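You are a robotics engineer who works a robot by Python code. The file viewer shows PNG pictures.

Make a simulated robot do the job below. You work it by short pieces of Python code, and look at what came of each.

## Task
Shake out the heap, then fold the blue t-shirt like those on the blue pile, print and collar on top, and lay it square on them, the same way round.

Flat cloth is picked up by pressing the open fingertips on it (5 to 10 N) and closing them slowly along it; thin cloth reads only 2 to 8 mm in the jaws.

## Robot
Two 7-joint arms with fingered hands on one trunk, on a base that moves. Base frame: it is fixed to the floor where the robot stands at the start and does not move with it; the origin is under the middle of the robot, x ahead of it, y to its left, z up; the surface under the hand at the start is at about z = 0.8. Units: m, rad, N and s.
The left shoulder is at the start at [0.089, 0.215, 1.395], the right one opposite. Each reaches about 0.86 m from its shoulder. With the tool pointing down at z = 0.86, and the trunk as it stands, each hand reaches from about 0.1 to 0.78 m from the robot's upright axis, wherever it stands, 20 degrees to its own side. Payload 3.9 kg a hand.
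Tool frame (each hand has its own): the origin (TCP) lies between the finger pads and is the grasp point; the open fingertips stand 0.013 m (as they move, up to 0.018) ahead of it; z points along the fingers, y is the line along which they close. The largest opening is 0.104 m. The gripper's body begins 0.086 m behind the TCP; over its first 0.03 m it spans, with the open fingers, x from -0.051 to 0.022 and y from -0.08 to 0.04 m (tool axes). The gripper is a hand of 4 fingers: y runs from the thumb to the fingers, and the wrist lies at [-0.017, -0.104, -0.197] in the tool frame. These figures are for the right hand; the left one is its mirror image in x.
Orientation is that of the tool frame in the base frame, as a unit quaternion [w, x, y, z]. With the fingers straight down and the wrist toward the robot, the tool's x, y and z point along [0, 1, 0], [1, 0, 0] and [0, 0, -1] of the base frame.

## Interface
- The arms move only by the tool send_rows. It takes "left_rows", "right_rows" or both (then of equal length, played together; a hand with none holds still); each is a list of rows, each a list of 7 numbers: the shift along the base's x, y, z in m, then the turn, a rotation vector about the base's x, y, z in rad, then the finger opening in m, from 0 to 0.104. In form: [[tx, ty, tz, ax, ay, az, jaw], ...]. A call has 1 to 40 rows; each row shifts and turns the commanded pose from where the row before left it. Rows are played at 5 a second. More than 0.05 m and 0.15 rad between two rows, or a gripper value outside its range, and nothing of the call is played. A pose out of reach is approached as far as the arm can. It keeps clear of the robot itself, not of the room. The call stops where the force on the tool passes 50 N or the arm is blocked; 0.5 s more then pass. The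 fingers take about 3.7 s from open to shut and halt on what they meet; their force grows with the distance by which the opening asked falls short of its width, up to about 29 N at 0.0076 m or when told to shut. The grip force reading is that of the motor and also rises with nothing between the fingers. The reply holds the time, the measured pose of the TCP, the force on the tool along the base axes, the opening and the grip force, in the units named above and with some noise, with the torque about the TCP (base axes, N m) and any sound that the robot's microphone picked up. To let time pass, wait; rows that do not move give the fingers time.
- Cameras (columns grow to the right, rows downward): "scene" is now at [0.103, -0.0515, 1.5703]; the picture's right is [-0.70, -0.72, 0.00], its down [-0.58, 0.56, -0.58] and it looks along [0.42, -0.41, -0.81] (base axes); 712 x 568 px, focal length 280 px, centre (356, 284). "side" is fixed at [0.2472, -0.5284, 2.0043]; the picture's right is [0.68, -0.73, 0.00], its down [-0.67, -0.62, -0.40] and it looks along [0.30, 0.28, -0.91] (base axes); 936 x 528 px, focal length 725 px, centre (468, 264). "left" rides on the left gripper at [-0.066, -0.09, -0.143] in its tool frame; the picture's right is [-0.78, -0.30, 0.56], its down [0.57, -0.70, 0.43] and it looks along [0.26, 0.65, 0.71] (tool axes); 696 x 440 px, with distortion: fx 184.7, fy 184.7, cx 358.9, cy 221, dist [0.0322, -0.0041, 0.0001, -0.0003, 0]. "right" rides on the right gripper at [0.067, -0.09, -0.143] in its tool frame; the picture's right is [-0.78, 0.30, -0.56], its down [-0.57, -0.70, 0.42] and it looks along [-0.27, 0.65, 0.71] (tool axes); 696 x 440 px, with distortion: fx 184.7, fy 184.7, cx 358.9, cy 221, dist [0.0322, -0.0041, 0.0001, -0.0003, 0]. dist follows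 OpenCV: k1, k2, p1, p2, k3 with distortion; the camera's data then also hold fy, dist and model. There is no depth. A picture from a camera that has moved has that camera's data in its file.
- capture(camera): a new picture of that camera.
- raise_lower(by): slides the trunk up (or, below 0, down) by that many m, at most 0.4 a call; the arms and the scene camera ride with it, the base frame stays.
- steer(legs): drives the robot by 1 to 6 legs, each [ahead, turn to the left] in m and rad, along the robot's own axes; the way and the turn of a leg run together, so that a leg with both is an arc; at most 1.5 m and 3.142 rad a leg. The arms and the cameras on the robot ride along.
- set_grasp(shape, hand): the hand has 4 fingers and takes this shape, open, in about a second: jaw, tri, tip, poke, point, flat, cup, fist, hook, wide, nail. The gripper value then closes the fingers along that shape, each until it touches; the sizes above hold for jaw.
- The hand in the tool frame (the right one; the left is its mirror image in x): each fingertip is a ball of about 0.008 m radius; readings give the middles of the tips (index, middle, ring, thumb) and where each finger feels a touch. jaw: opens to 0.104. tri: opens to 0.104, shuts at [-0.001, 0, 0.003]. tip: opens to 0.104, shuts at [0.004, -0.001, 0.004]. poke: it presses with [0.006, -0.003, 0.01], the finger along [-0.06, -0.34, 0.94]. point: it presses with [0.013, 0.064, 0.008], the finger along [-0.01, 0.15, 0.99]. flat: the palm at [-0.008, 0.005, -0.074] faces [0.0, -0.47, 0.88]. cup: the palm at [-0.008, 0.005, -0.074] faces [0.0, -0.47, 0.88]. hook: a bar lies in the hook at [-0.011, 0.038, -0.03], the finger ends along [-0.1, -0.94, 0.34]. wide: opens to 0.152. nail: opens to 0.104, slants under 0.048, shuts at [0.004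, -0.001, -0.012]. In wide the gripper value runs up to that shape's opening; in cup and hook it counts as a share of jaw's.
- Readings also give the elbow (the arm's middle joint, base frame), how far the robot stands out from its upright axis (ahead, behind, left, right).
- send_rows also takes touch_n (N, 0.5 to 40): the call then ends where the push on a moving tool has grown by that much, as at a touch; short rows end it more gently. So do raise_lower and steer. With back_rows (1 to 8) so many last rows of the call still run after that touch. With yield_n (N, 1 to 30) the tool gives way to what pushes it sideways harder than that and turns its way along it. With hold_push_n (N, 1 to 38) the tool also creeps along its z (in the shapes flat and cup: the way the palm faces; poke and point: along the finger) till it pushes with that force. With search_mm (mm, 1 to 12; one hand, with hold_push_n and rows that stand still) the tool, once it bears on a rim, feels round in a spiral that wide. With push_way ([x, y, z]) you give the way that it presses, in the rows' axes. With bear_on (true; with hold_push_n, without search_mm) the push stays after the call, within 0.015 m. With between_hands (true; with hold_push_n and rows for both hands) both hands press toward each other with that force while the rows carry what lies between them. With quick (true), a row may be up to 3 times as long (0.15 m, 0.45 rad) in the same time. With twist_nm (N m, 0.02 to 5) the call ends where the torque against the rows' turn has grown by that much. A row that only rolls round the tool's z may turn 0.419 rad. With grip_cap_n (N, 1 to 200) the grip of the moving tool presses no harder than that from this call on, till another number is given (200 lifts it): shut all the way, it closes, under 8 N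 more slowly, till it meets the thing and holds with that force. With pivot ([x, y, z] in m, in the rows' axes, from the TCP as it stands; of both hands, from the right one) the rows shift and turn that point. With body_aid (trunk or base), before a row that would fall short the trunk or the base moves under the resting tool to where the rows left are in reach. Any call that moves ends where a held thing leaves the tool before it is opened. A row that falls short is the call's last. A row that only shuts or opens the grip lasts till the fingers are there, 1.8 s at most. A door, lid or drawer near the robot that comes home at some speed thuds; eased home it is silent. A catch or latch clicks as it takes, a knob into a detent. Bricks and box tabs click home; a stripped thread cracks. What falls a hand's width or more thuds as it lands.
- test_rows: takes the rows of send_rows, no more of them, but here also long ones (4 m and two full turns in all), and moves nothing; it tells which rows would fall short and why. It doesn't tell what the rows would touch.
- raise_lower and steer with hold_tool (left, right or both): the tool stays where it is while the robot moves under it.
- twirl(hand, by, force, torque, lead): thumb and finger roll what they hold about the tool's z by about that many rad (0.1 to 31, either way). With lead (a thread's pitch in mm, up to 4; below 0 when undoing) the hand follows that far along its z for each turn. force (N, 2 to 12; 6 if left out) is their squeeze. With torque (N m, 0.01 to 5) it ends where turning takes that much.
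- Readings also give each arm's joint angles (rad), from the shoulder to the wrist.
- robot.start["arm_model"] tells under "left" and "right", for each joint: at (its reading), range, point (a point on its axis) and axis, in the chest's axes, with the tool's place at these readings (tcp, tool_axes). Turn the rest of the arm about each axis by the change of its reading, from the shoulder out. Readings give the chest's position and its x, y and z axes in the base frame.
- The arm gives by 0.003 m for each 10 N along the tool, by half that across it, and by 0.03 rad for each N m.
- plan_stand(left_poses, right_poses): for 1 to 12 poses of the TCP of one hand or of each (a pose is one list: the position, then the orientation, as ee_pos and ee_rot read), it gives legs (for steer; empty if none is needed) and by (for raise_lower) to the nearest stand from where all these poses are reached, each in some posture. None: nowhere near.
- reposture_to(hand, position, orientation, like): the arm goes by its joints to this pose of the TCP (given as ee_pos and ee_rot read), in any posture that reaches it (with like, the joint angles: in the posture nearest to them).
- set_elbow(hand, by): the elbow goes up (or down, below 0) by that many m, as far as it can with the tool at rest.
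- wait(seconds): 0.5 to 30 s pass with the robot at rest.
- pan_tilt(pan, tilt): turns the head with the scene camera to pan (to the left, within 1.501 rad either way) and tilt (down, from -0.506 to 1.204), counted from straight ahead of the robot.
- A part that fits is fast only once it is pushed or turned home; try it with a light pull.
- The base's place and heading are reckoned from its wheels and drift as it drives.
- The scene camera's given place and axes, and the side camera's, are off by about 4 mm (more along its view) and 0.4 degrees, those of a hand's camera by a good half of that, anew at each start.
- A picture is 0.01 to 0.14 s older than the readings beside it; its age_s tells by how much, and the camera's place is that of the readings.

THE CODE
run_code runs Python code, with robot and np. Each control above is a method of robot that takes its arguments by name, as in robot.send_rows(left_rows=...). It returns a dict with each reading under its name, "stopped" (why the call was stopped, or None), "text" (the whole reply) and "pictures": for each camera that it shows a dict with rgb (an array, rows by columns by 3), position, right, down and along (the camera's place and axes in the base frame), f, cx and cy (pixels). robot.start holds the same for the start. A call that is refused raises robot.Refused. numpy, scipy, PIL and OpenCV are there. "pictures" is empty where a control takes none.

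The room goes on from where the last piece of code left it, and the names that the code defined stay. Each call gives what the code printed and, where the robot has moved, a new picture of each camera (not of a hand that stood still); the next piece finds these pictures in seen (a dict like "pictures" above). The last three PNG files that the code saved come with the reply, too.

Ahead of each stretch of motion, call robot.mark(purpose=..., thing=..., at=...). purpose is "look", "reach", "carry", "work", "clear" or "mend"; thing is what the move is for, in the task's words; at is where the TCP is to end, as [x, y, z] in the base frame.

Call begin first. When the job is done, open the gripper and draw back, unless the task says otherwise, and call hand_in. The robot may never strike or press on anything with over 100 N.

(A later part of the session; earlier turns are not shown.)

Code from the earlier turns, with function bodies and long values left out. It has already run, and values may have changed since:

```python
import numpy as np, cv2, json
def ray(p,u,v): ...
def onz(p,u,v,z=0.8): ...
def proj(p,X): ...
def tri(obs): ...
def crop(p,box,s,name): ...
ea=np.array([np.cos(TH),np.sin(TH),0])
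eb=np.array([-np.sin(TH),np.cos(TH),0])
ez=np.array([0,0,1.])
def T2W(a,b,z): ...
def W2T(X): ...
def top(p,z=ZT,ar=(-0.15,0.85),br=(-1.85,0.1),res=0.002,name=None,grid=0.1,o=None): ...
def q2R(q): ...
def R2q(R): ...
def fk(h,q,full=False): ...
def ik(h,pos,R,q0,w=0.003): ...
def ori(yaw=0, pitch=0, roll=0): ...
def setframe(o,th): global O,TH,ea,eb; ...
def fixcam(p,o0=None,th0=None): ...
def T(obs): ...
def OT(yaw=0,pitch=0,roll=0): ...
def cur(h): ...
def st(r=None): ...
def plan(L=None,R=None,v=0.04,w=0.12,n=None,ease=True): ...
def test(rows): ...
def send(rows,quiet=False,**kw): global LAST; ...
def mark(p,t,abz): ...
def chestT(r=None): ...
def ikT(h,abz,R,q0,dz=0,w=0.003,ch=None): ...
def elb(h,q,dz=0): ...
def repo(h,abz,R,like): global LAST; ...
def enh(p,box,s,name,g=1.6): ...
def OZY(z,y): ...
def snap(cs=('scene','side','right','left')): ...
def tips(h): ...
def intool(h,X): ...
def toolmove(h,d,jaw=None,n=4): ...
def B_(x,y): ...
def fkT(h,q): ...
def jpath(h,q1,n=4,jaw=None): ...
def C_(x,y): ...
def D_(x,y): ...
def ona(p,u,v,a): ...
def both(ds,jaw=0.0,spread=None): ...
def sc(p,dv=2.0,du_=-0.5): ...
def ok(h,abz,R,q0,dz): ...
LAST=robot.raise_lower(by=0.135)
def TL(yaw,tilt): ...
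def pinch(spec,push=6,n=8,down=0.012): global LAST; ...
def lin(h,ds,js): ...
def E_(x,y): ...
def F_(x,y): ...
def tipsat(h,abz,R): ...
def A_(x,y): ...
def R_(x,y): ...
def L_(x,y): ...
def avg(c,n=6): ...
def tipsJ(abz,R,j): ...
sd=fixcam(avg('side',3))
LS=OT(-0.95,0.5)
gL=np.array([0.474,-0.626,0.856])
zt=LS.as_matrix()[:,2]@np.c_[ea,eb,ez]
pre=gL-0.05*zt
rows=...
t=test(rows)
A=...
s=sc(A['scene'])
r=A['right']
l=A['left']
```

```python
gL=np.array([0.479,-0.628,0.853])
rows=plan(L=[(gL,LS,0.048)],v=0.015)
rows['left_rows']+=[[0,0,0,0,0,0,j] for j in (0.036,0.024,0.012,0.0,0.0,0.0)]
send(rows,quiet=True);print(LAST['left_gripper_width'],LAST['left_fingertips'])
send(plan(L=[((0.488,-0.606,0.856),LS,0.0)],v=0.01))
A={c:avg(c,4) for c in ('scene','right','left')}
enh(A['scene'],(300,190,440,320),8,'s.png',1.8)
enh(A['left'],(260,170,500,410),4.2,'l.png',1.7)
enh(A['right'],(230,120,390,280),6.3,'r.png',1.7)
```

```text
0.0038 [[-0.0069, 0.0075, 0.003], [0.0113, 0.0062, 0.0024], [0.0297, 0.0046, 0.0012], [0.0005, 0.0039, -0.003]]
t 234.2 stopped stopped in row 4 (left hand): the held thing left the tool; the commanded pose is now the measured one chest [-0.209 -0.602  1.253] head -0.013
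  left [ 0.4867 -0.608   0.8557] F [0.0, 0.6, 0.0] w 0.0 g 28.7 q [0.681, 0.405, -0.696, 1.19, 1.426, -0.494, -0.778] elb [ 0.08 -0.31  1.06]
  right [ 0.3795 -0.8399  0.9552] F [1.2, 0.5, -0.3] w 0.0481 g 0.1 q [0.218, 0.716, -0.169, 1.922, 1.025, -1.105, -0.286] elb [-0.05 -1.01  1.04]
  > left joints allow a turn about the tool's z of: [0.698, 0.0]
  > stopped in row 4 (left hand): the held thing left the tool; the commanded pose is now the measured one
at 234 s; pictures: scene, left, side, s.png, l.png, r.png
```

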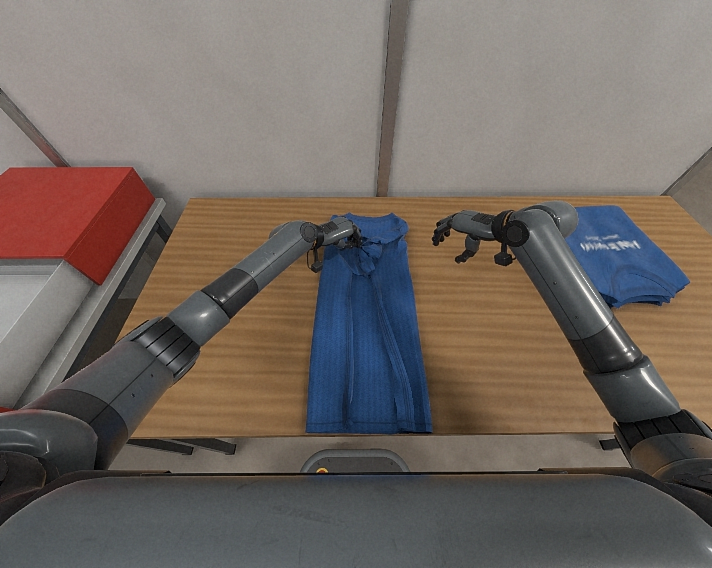

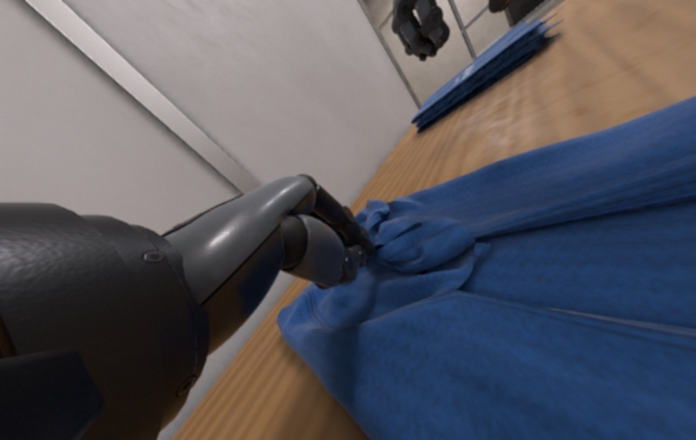

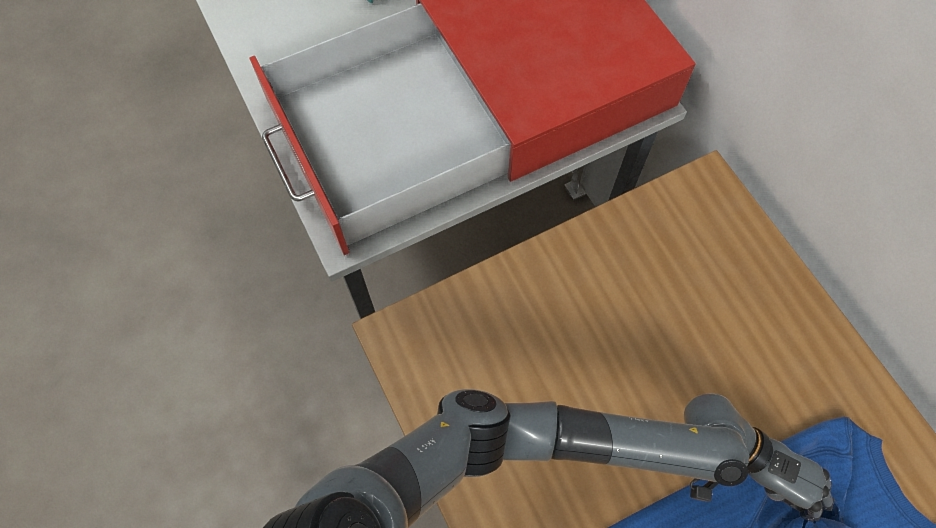

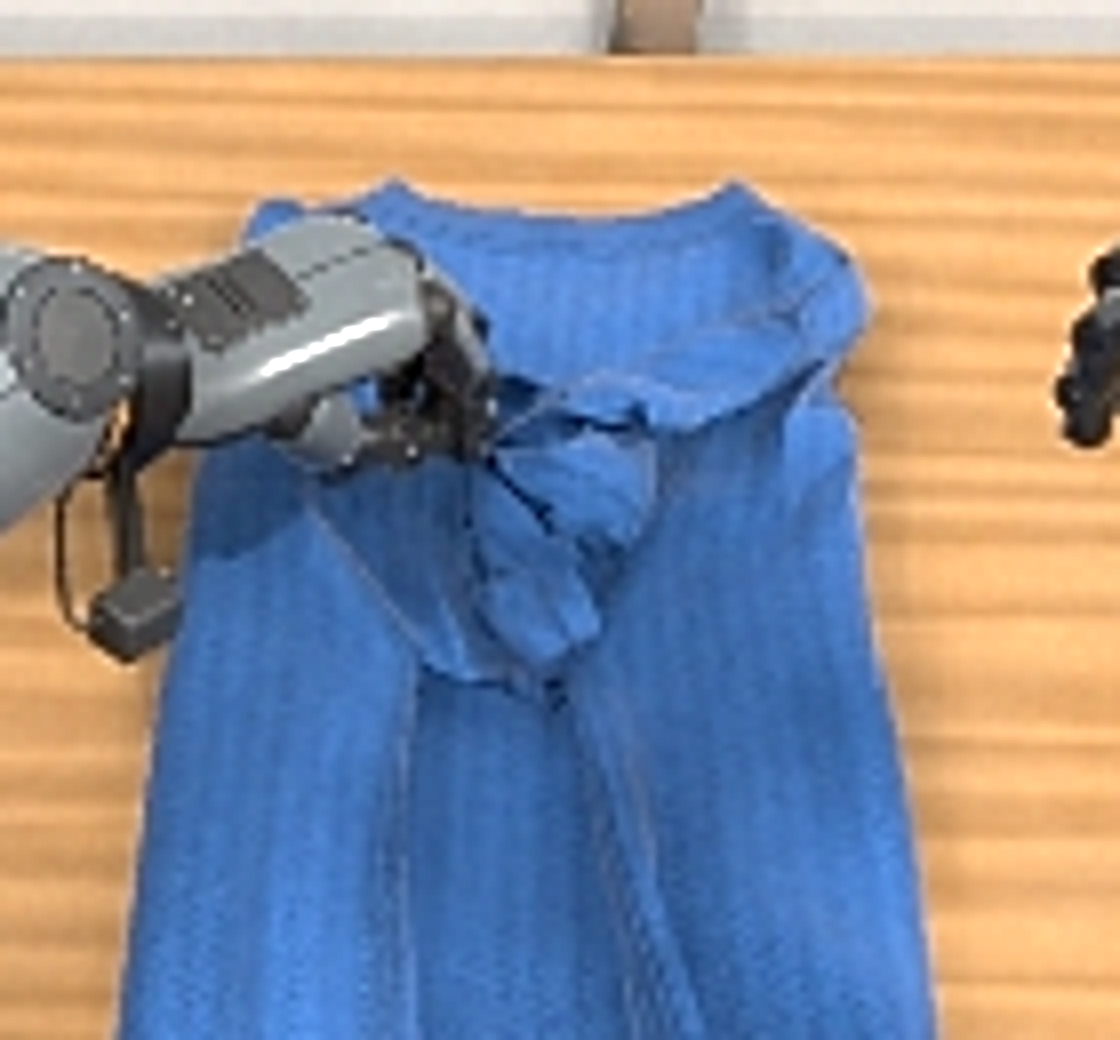

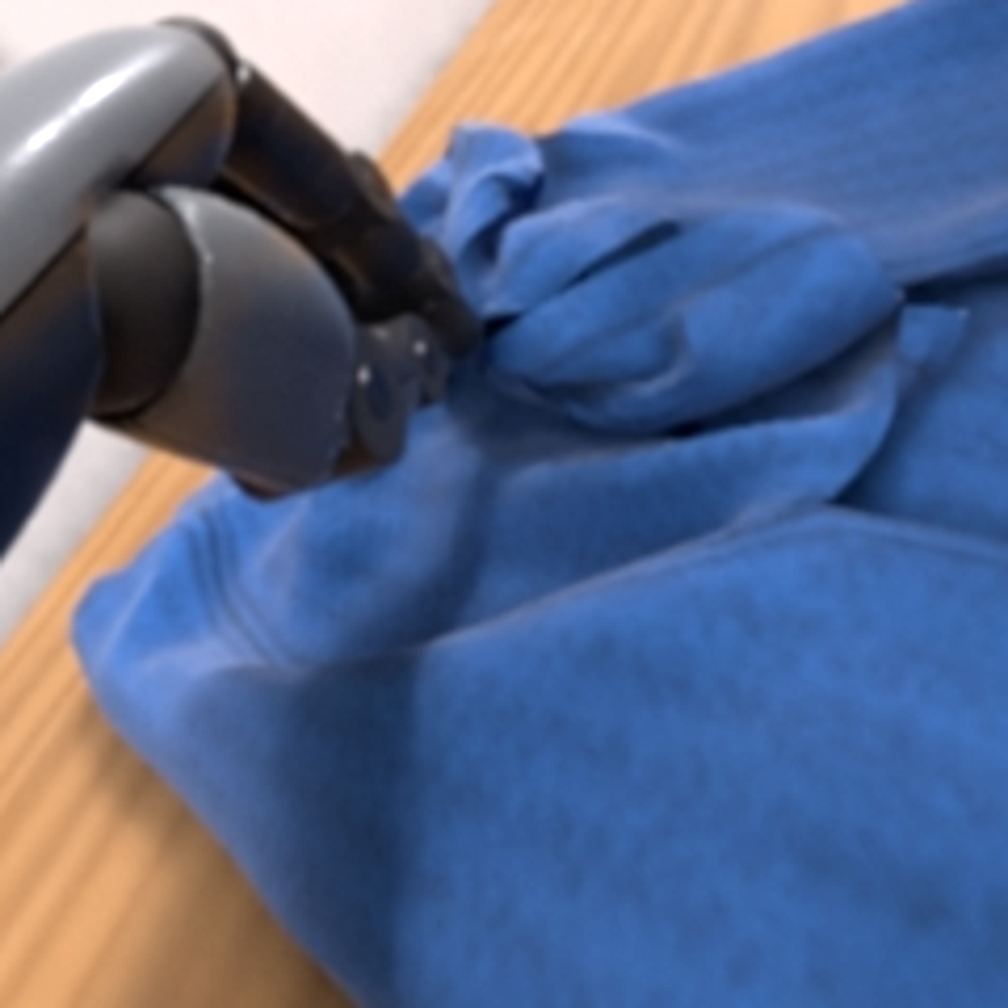

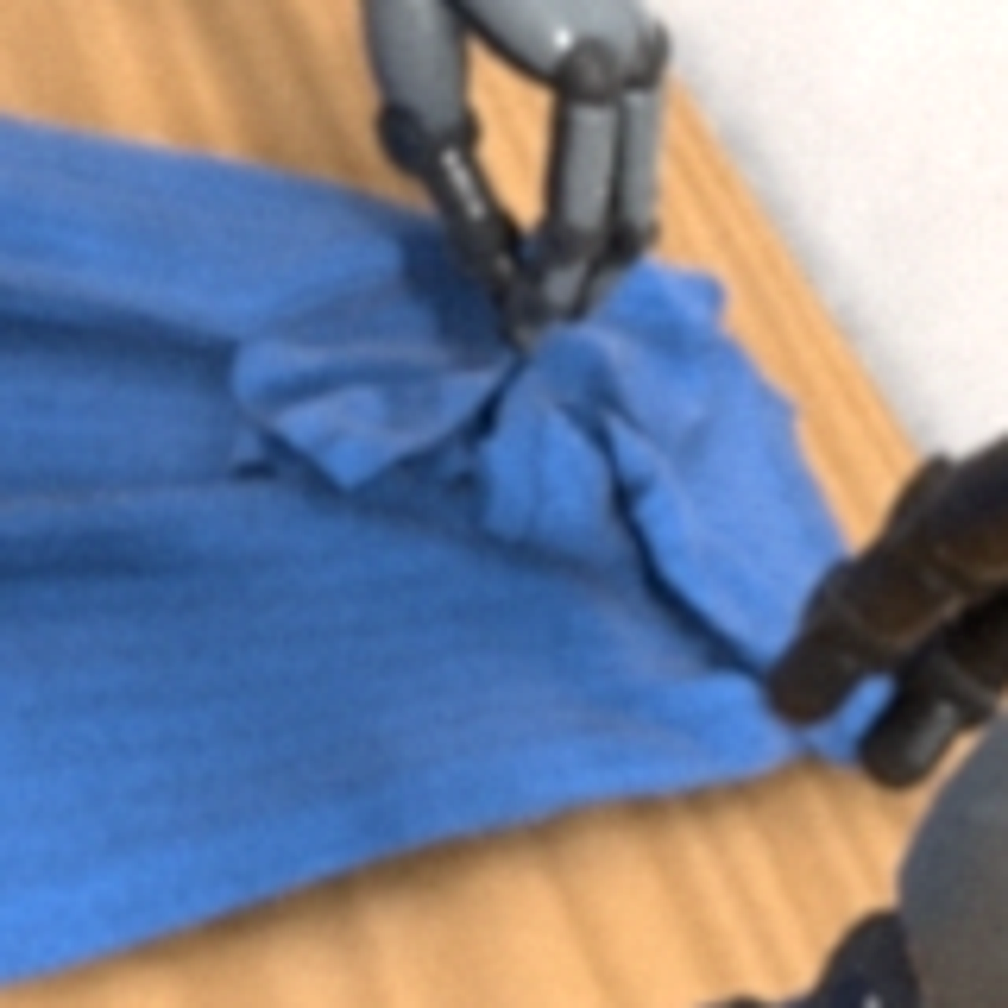

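```python
RS3=OT(0.85,0.5)
print(np.round(RS3.as_matrix().T@np.c_[ea,eb,ez],3))
mark('mend','blue t-shirt right sleeve',(0.47,-0.675,0.84))
rows=plan(L=[((0.475,-0.585,0.875),LS,0.02),((0.42,-0.49,0.93),OT(-0.8,0.3),0.05),((0.39,-0.43,0.94),OT(-0.7,0.2),0.05)],
          R=[((0.39,-0.82,0.945),OT(0.72,0.25),0.05),((0.43,-0.75,0.90),OT(0.82,0.45),0.05),((0.447,-0.715,0.876),RS3,0.05)],v=0.04)
t=test(rows)
if 'every row' in t:
    send(rows)
    A={c:avg(c,4) for c in ('scene','right','left')}
    enh(A['scene'],(310,200,430,310),9,'s.png',1.8)
    enh(A['left'],(340,90,500,220),6.5,'l.png',1.7)
    enh(A['right'],(250,170,430,350),5.6,'r.png',1.8)
```

```text
[[-0.751  0.66  -0.   ]
 [ 0.579  0.659  0.479]
 [ 0.316  0.36  -0.878]]
test 8 every row is in reach
left fingertips at the last pose, as now bent (base frame): [[0.654, -0.626, 0.937], [0.668, -0.615, 0.938], [0.683, -0.602, 0.939], [0.658, -0.618, 0.943]]
right fingertips at the last pose, as now bent (base frame): [[0.639, -0.88, 0.888], [0.649, -0.898, 0.888], [0.659, -0.917, 0.892], [0.594, -0.918, 0.858]]
t 236.5 stopped None chest [-0.209 -0.602  1.253] head -0.013
  left [ 0.3904 -0.4299  0.94  ] F [-0.2, 0.8, 0.0] w 0.0478 g 0.1 q [0.344, 0.918, -0.517, 1.939, 0.949, -0.84, 0.03] elb [-0.02 -0.17  1.09]
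  right [ 0.4472 -0.715   0.8757] F [1.3, 0.6, -0.6] w 0.0481 g 0.1 q [0.36, 0.443, -0.335, 1.52, 1.21, -0.731, -0.745] elb [-0.01 -0.93  1.02]
  > left joints allow a turn about the tool's z of: [3.142, -2.443]
  > right joints allow a turn about the tool's z of: [0.873, -2.793]
at 236 s; pictures: scene, right, left, side, s.png, l.png, r.png
```

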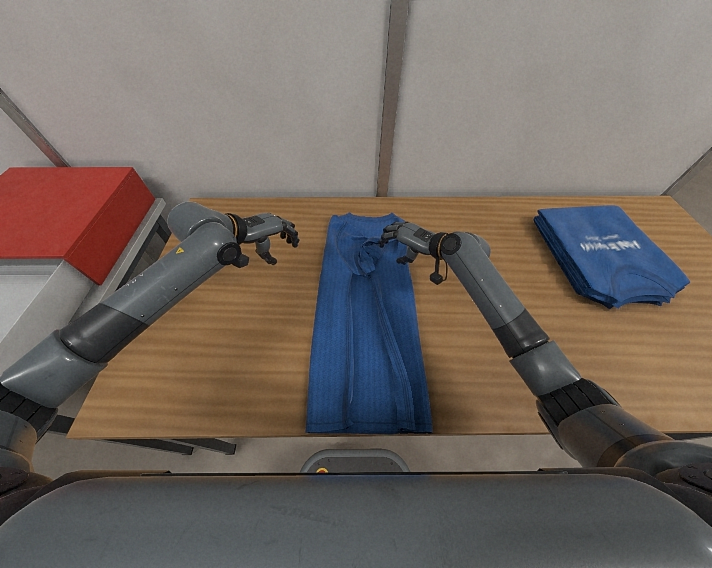

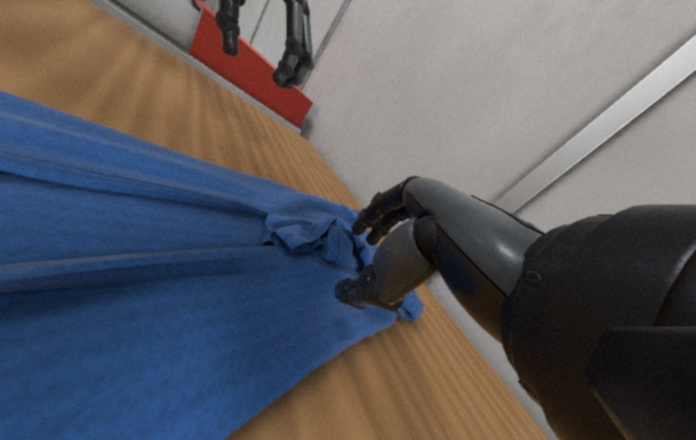

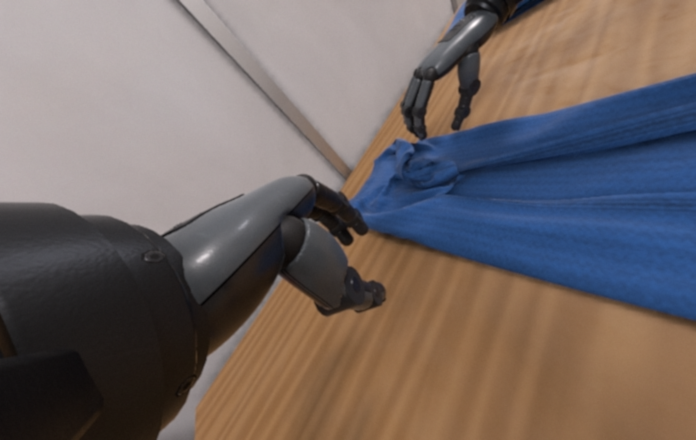

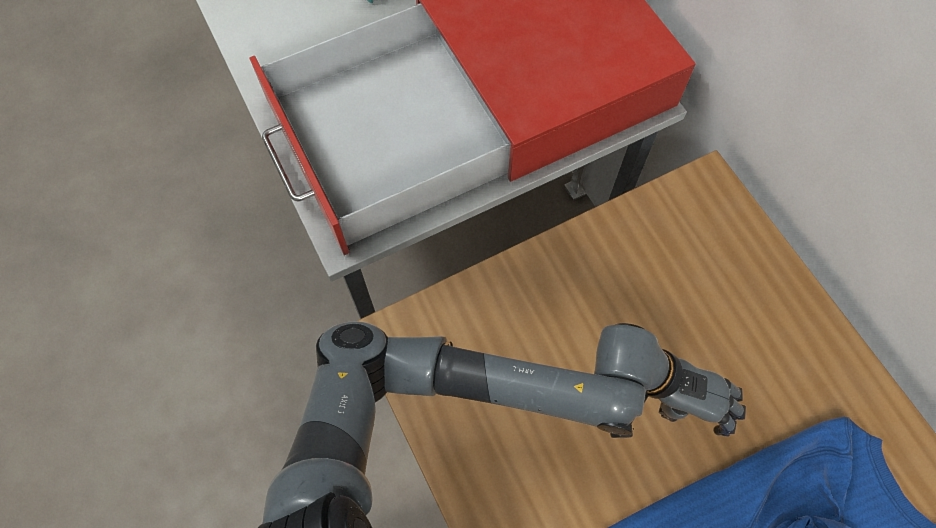

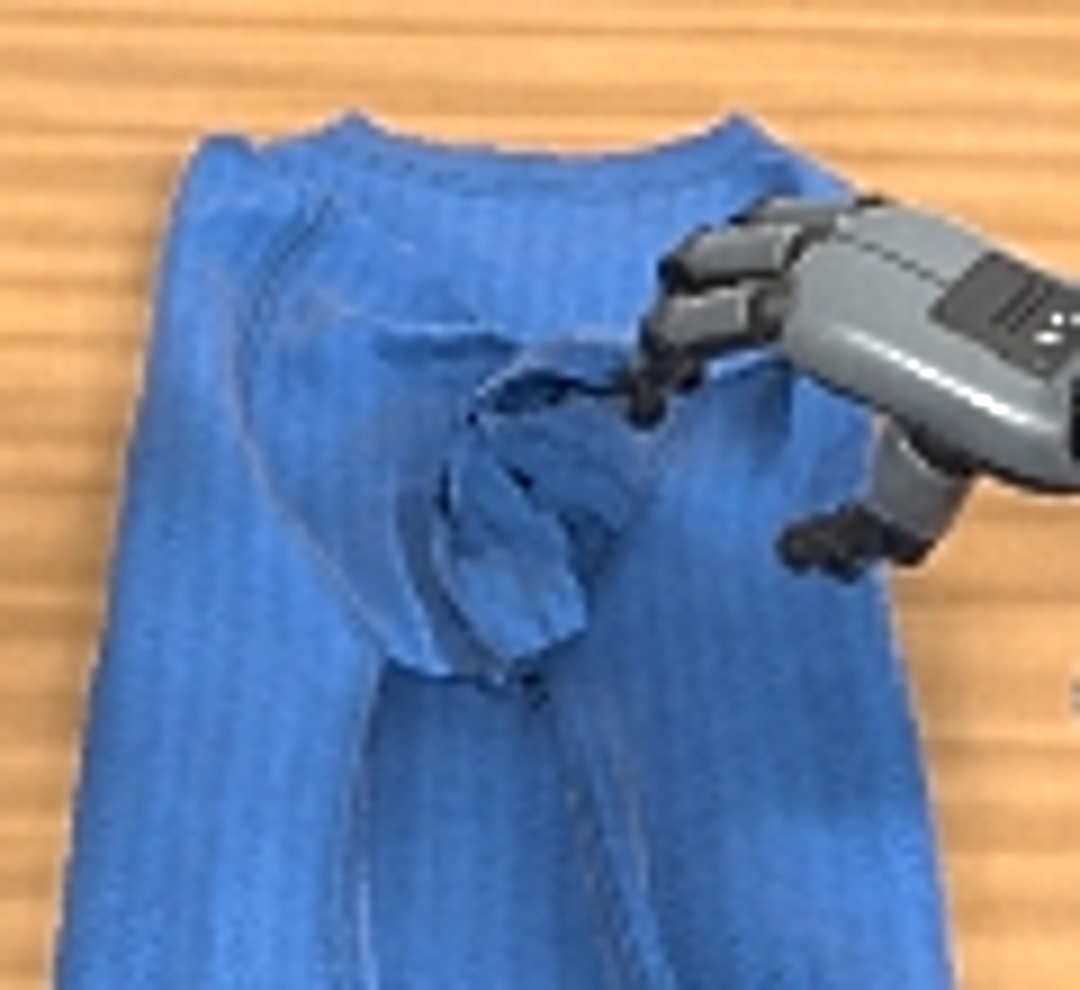

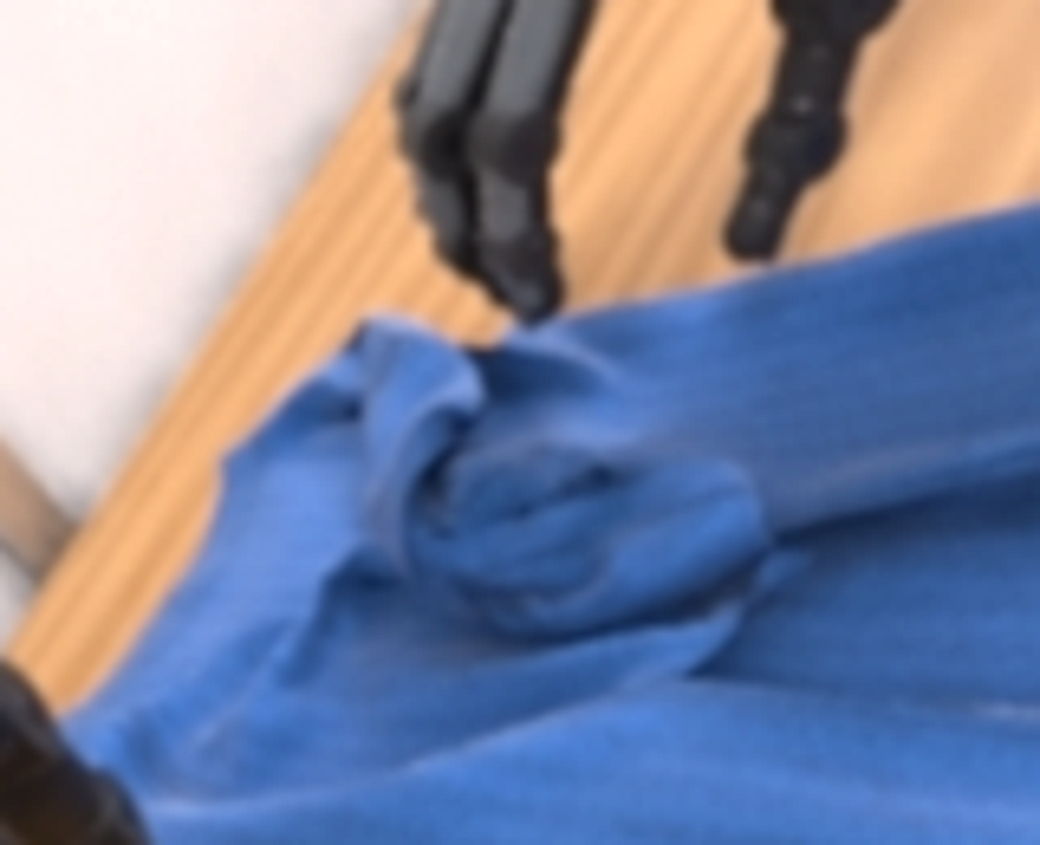

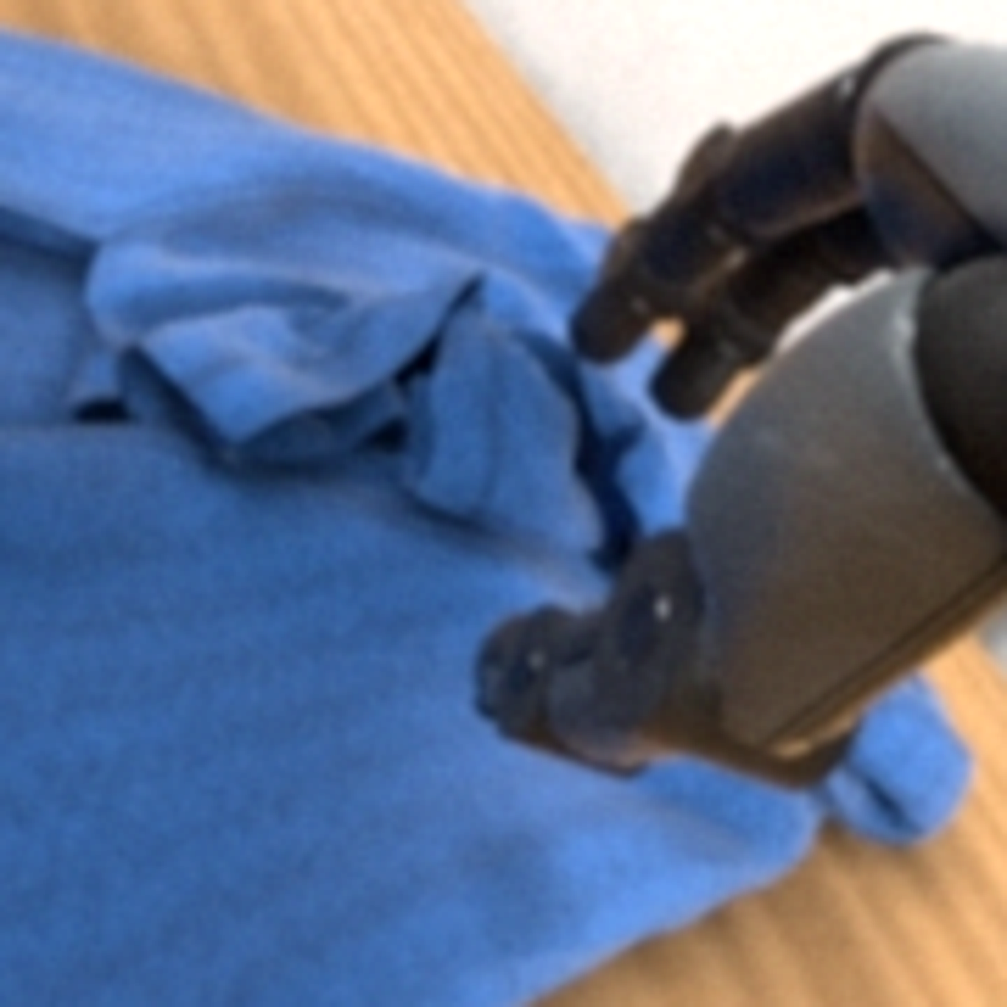

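```python
s=sc(A['scene']);r=A['right'];l=A['left']
R_=lambda x,y:(r,250+x/5.6,170+y/5.6);S_=lambda x,y:(s,310+x/9,200+y/9);L_=lambda x,y:(l,340+x/6.5,90+y/6.5)
print('top',T([R_(478,280),S_(475,420)]),T([R_(478,280),S_(475,420),L_(440,545)]))
print('mid',T([R_(428,380),S_(545,505)]),T([R_(428,380),L_(545,495)]))
print('low',T([R_(412,487),S_(595,570)]),T([R_(412,487),L_(610,468)]))
print('corner2',T([R_(595,555),S_(655,470)]))
print('bandcorner',T([R_(238,442),S_(585,628)]))
print('bandleft',T([R_(140,345),S_(505,665)]))
print('arch',T([R_(580,365),S_(560,345)]), T([R_(580,365),L_(400,530)]))
```

```text
top (array([ 0.484, -0.632,  0.857]), [array([-1.6,  0.1]), array([ 0.3, -0.7])]) (array([ 0.483, -0.632,  0.856]), [array([-2.8,  0.7]), array([ 0.3, -0.1]), array([-1.7, -1. ])])
mid (array([ 0.462, -0.655,  0.843]), [array([-3.3,  0.5]), array([ 0.4, -1.3])]) (array([ 0.462, -0.657,  0.845]), [array([-1.4,  0.5]), array([-0.8, -0.6])])
low (array([ 0.454, -0.673,  0.826]), [array([-7.1,  1.2]), array([ 0.9, -2.7])]) (array([ 0.455, -0.678,  0.833]), [array([-1.5,  0.6]), array([-0.8, -0.5])])
corner2 (array([ 0.491, -0.697,  0.834]), [array([-7.1, -0.1]), array([ 1.6, -2.6])])
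bandcorner (array([ 0.418, -0.665,  0.831]), [array([-2.3,  0.7]), array([ 0.1, -0.8])])
bandleft (array([ 0.407, -0.639,  0.828]), [array([-3.3,  0.9]), array([ 0. , -1.2])])
arch (array([ 0.51 , -0.659,  0.859]), [array([ 1.8, -0.1]), array([-0.4,  0.8])]) (array([ 0.513, -0.652,  0.849]), [array([-3.7,  1.5]), array([-2.1, -1.9])])
at 236 s; pictures: none, as the robot has not moved
```

```python
def fromthumb(t,R,j): return W2T(T2W(*t)-R.apply([0,-(j/2+0.008),0.003]))
j=0.046
w=[fromthumb(t,RS3,j) for t in [(0.440,-0.676,0.846),(0.444,-0.667,0.831),(0.473,-0.650,0.832)]]
print(np.round(w,3))
rows=plan(R=[(x,RS3,j) for x in w],v=0.012)
t=test(rows)
if 'every row' in t:
    send(rows)
    print(np.round([W2T(t) for t in tips('right')],4))
    A={c:avg(c,4) for c in ('scene','right','left')}
    enh(A['scene'],(310,200,430,310),9,'s.png',1.8)
    enh(A['left'],(340,90,500,220),6.5,'l.png',1.7)
    enh(A['right'],(250,190,430,370),5.6,'r.png',1.9)
```

```text
[[ 0.457 -0.657  0.863]
 [ 0.461 -0.648  0.848]
 [ 0.49  -0.631  0.849]]
test 11 every row is in reach
right fingertips at the last pose, as now bent (base frame): [[0.707, -0.814, 0.862], [0.717, -0.833, 0.862], [0.727, -0.851, 0.866], [0.662, -0.852, 0.832]]
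t 239.2 stopped None chest [-0.209 -0.602  1.253] head -0.013
  left [ 0.3905 -0.4303  0.9399] F [0.1, 0.6, 0.0] w 0.0478 g 0.0 q [0.346, 0.918, -0.518, 1.937, 0.951, -0.84, 0.03] elb [-0.02 -0.17  1.09]
  right [ 0.4901 -0.6309  0.8494] F [1.1, 0.4, -0.4] w 0.0467 g 0.0 q [0.555, 0.26, -0.435, 1.204, 1.162, -0.602, -0.784] elb [ 0.04 -0.87  1.03]
  > right joints allow a turn about the tool's z of: [0.524, -0.698]
[[ 0.5019 -0.6029  0.8602]
 [ 0.5173 -0.6166  0.8606]
 [ 0.5321 -0.6322  0.8643]
 [ 0.4726 -0.6513  0.8314]]
at 239 s; pictures: scene, right, side, s.png, l.png, r.png
```

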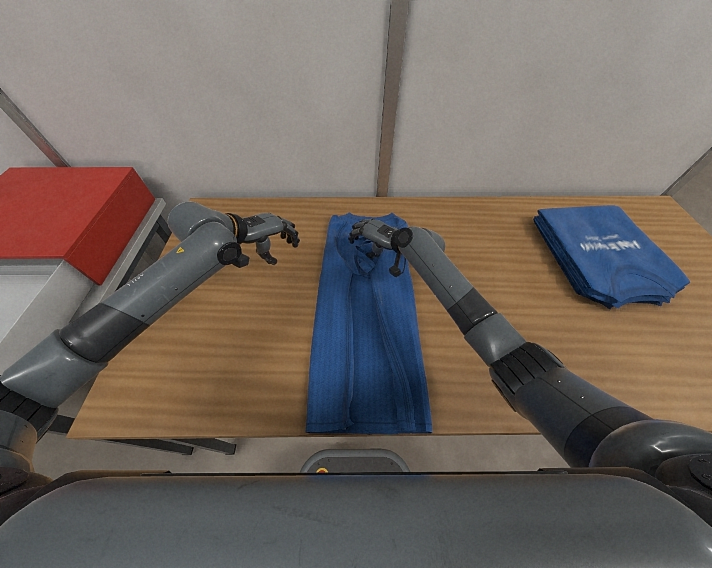

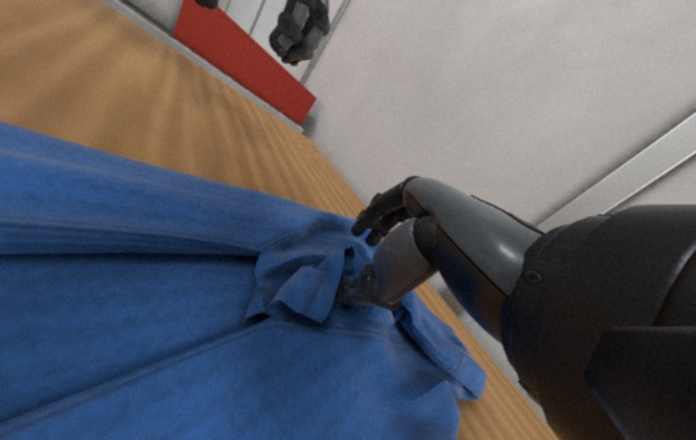

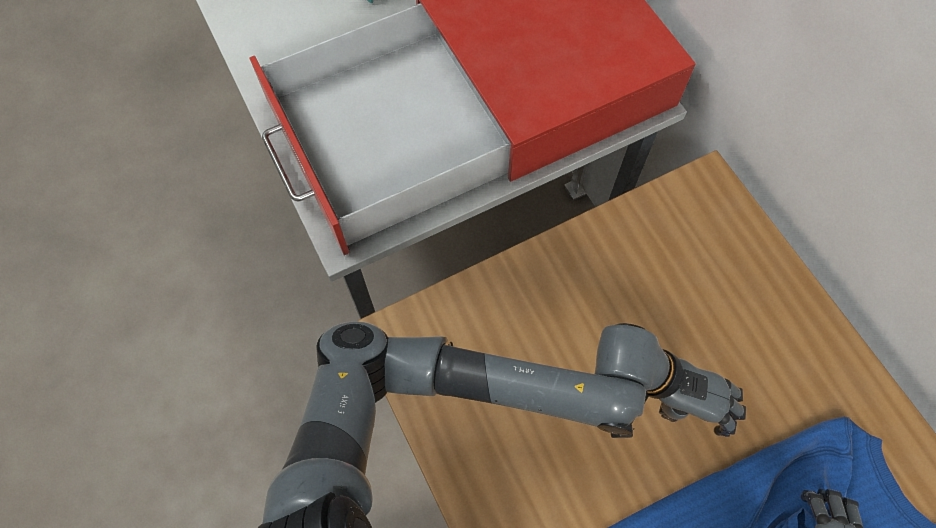

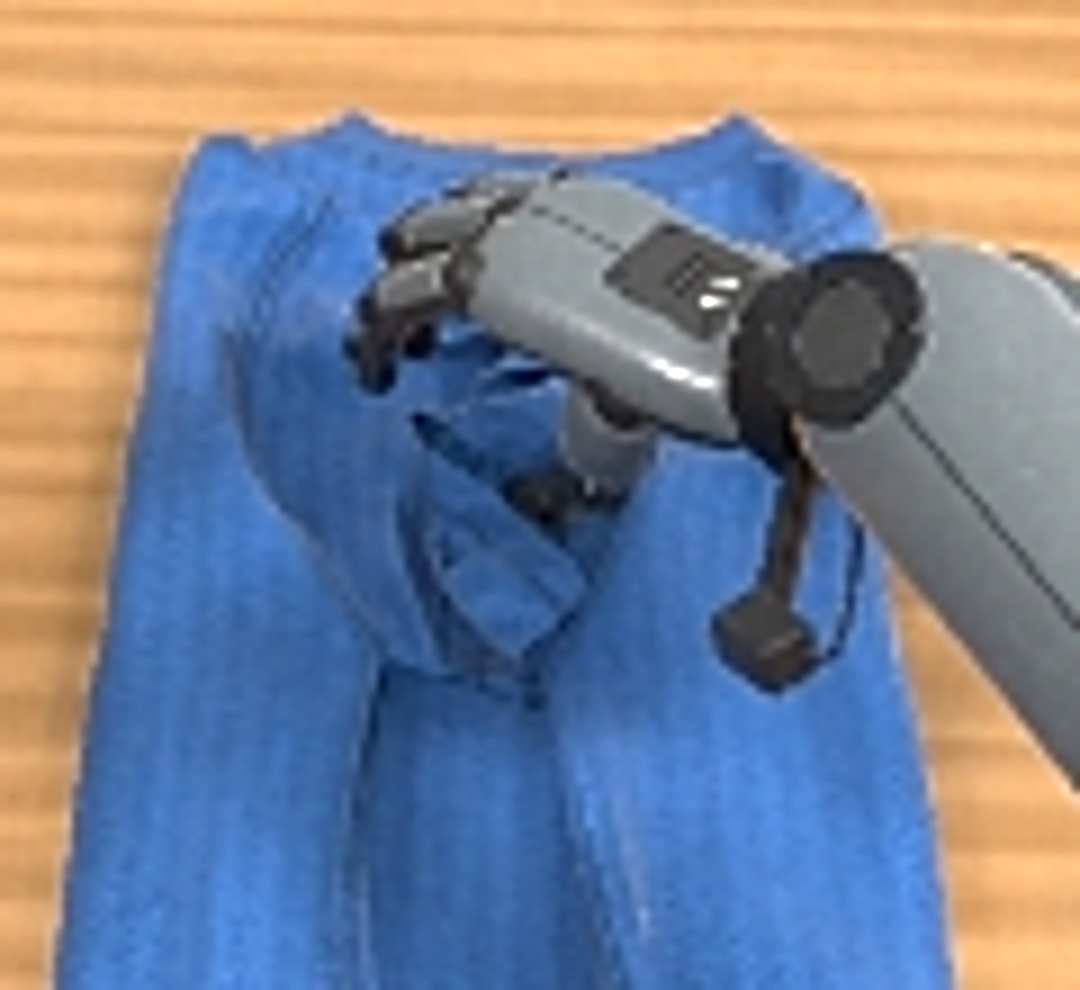

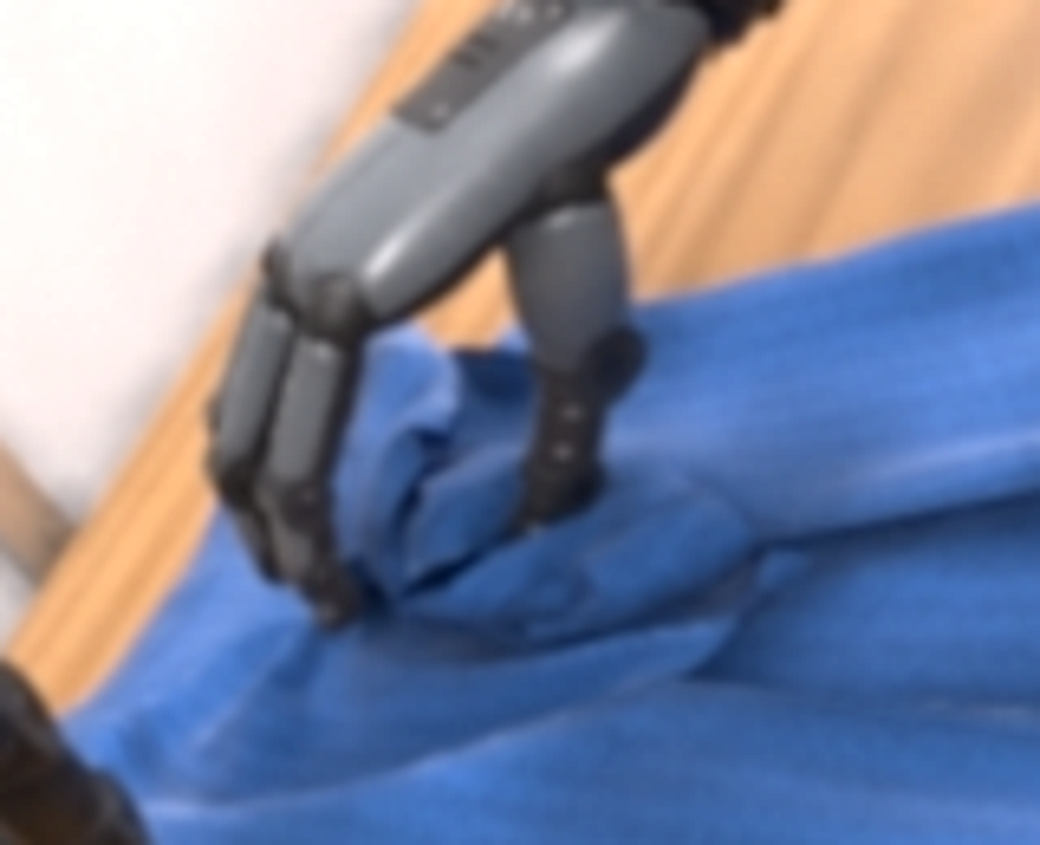

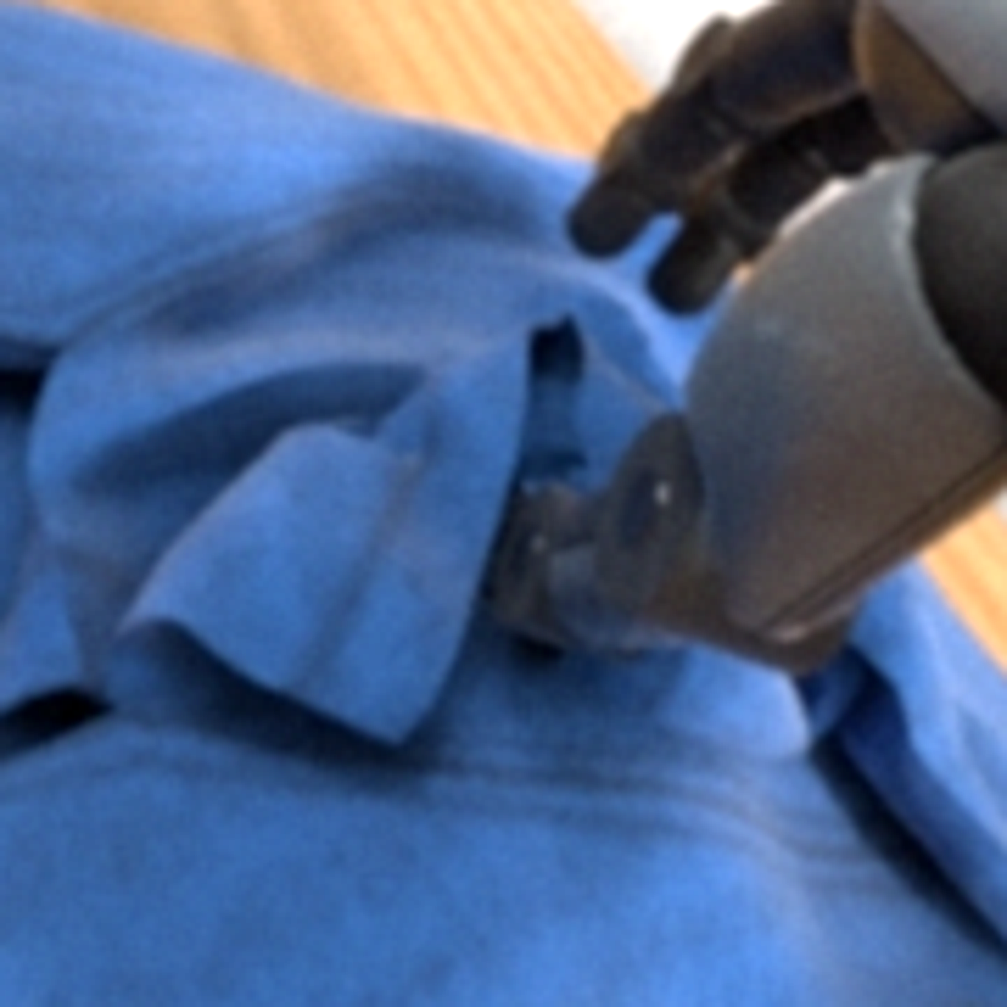

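```python
w=[fromthumb(t,RS3,j) for t in [(0.497,-0.612,0.833)]]
rows=plan(R=[(x,RS3,j) for x in w],v=0.012)
t=test(rows)
if 'every row' in t:
    send(rows)
    A={c:avg(c,4) for c in ('scene','right','left')}
    enh(A['scene'],(310,200,430,310),9,'s.png',1.8)
    enh(A['left'],(340,90,500,220),6.5,'l.png',1.7)
    enh(A['right'],(230,190,470,430),4.2,'r.png',1.9)
```

```text
test 6 every row is in reach
right fingertips at the last pose, as now bent (base frame): [[0.741, -0.786, 0.863], [0.752, -0.805, 0.862], [0.76, -0.824, 0.866], [0.698, -0.823, 0.833]]
t 241.1 stopped None chest [-0.209 -0.602  1.253] head -0.013
  left [ 0.3905 -0.4302  0.9399] F [0.0, 0.7, -0.1] w 0.0478 g 0.1 q [0.347, 0.918, -0.517, 1.937, 0.951, -0.841, 0.03] elb [-0.02 -0.17  1.09]
  right [ 0.5138 -0.5921  0.8501] F [1.3, 0.2, -0.2] w 0.0467 g 0.1 q [0.698, 0.197, -0.501, 1.012, 1.222, -0.529, -0.801] elb [ 0.08 -0.85  1.05]
  > right joints allow a turn about the tool's z of: [0.524, -0.349]
at 241 s; pictures: scene, right, side, s.png, l.png, r.png
```

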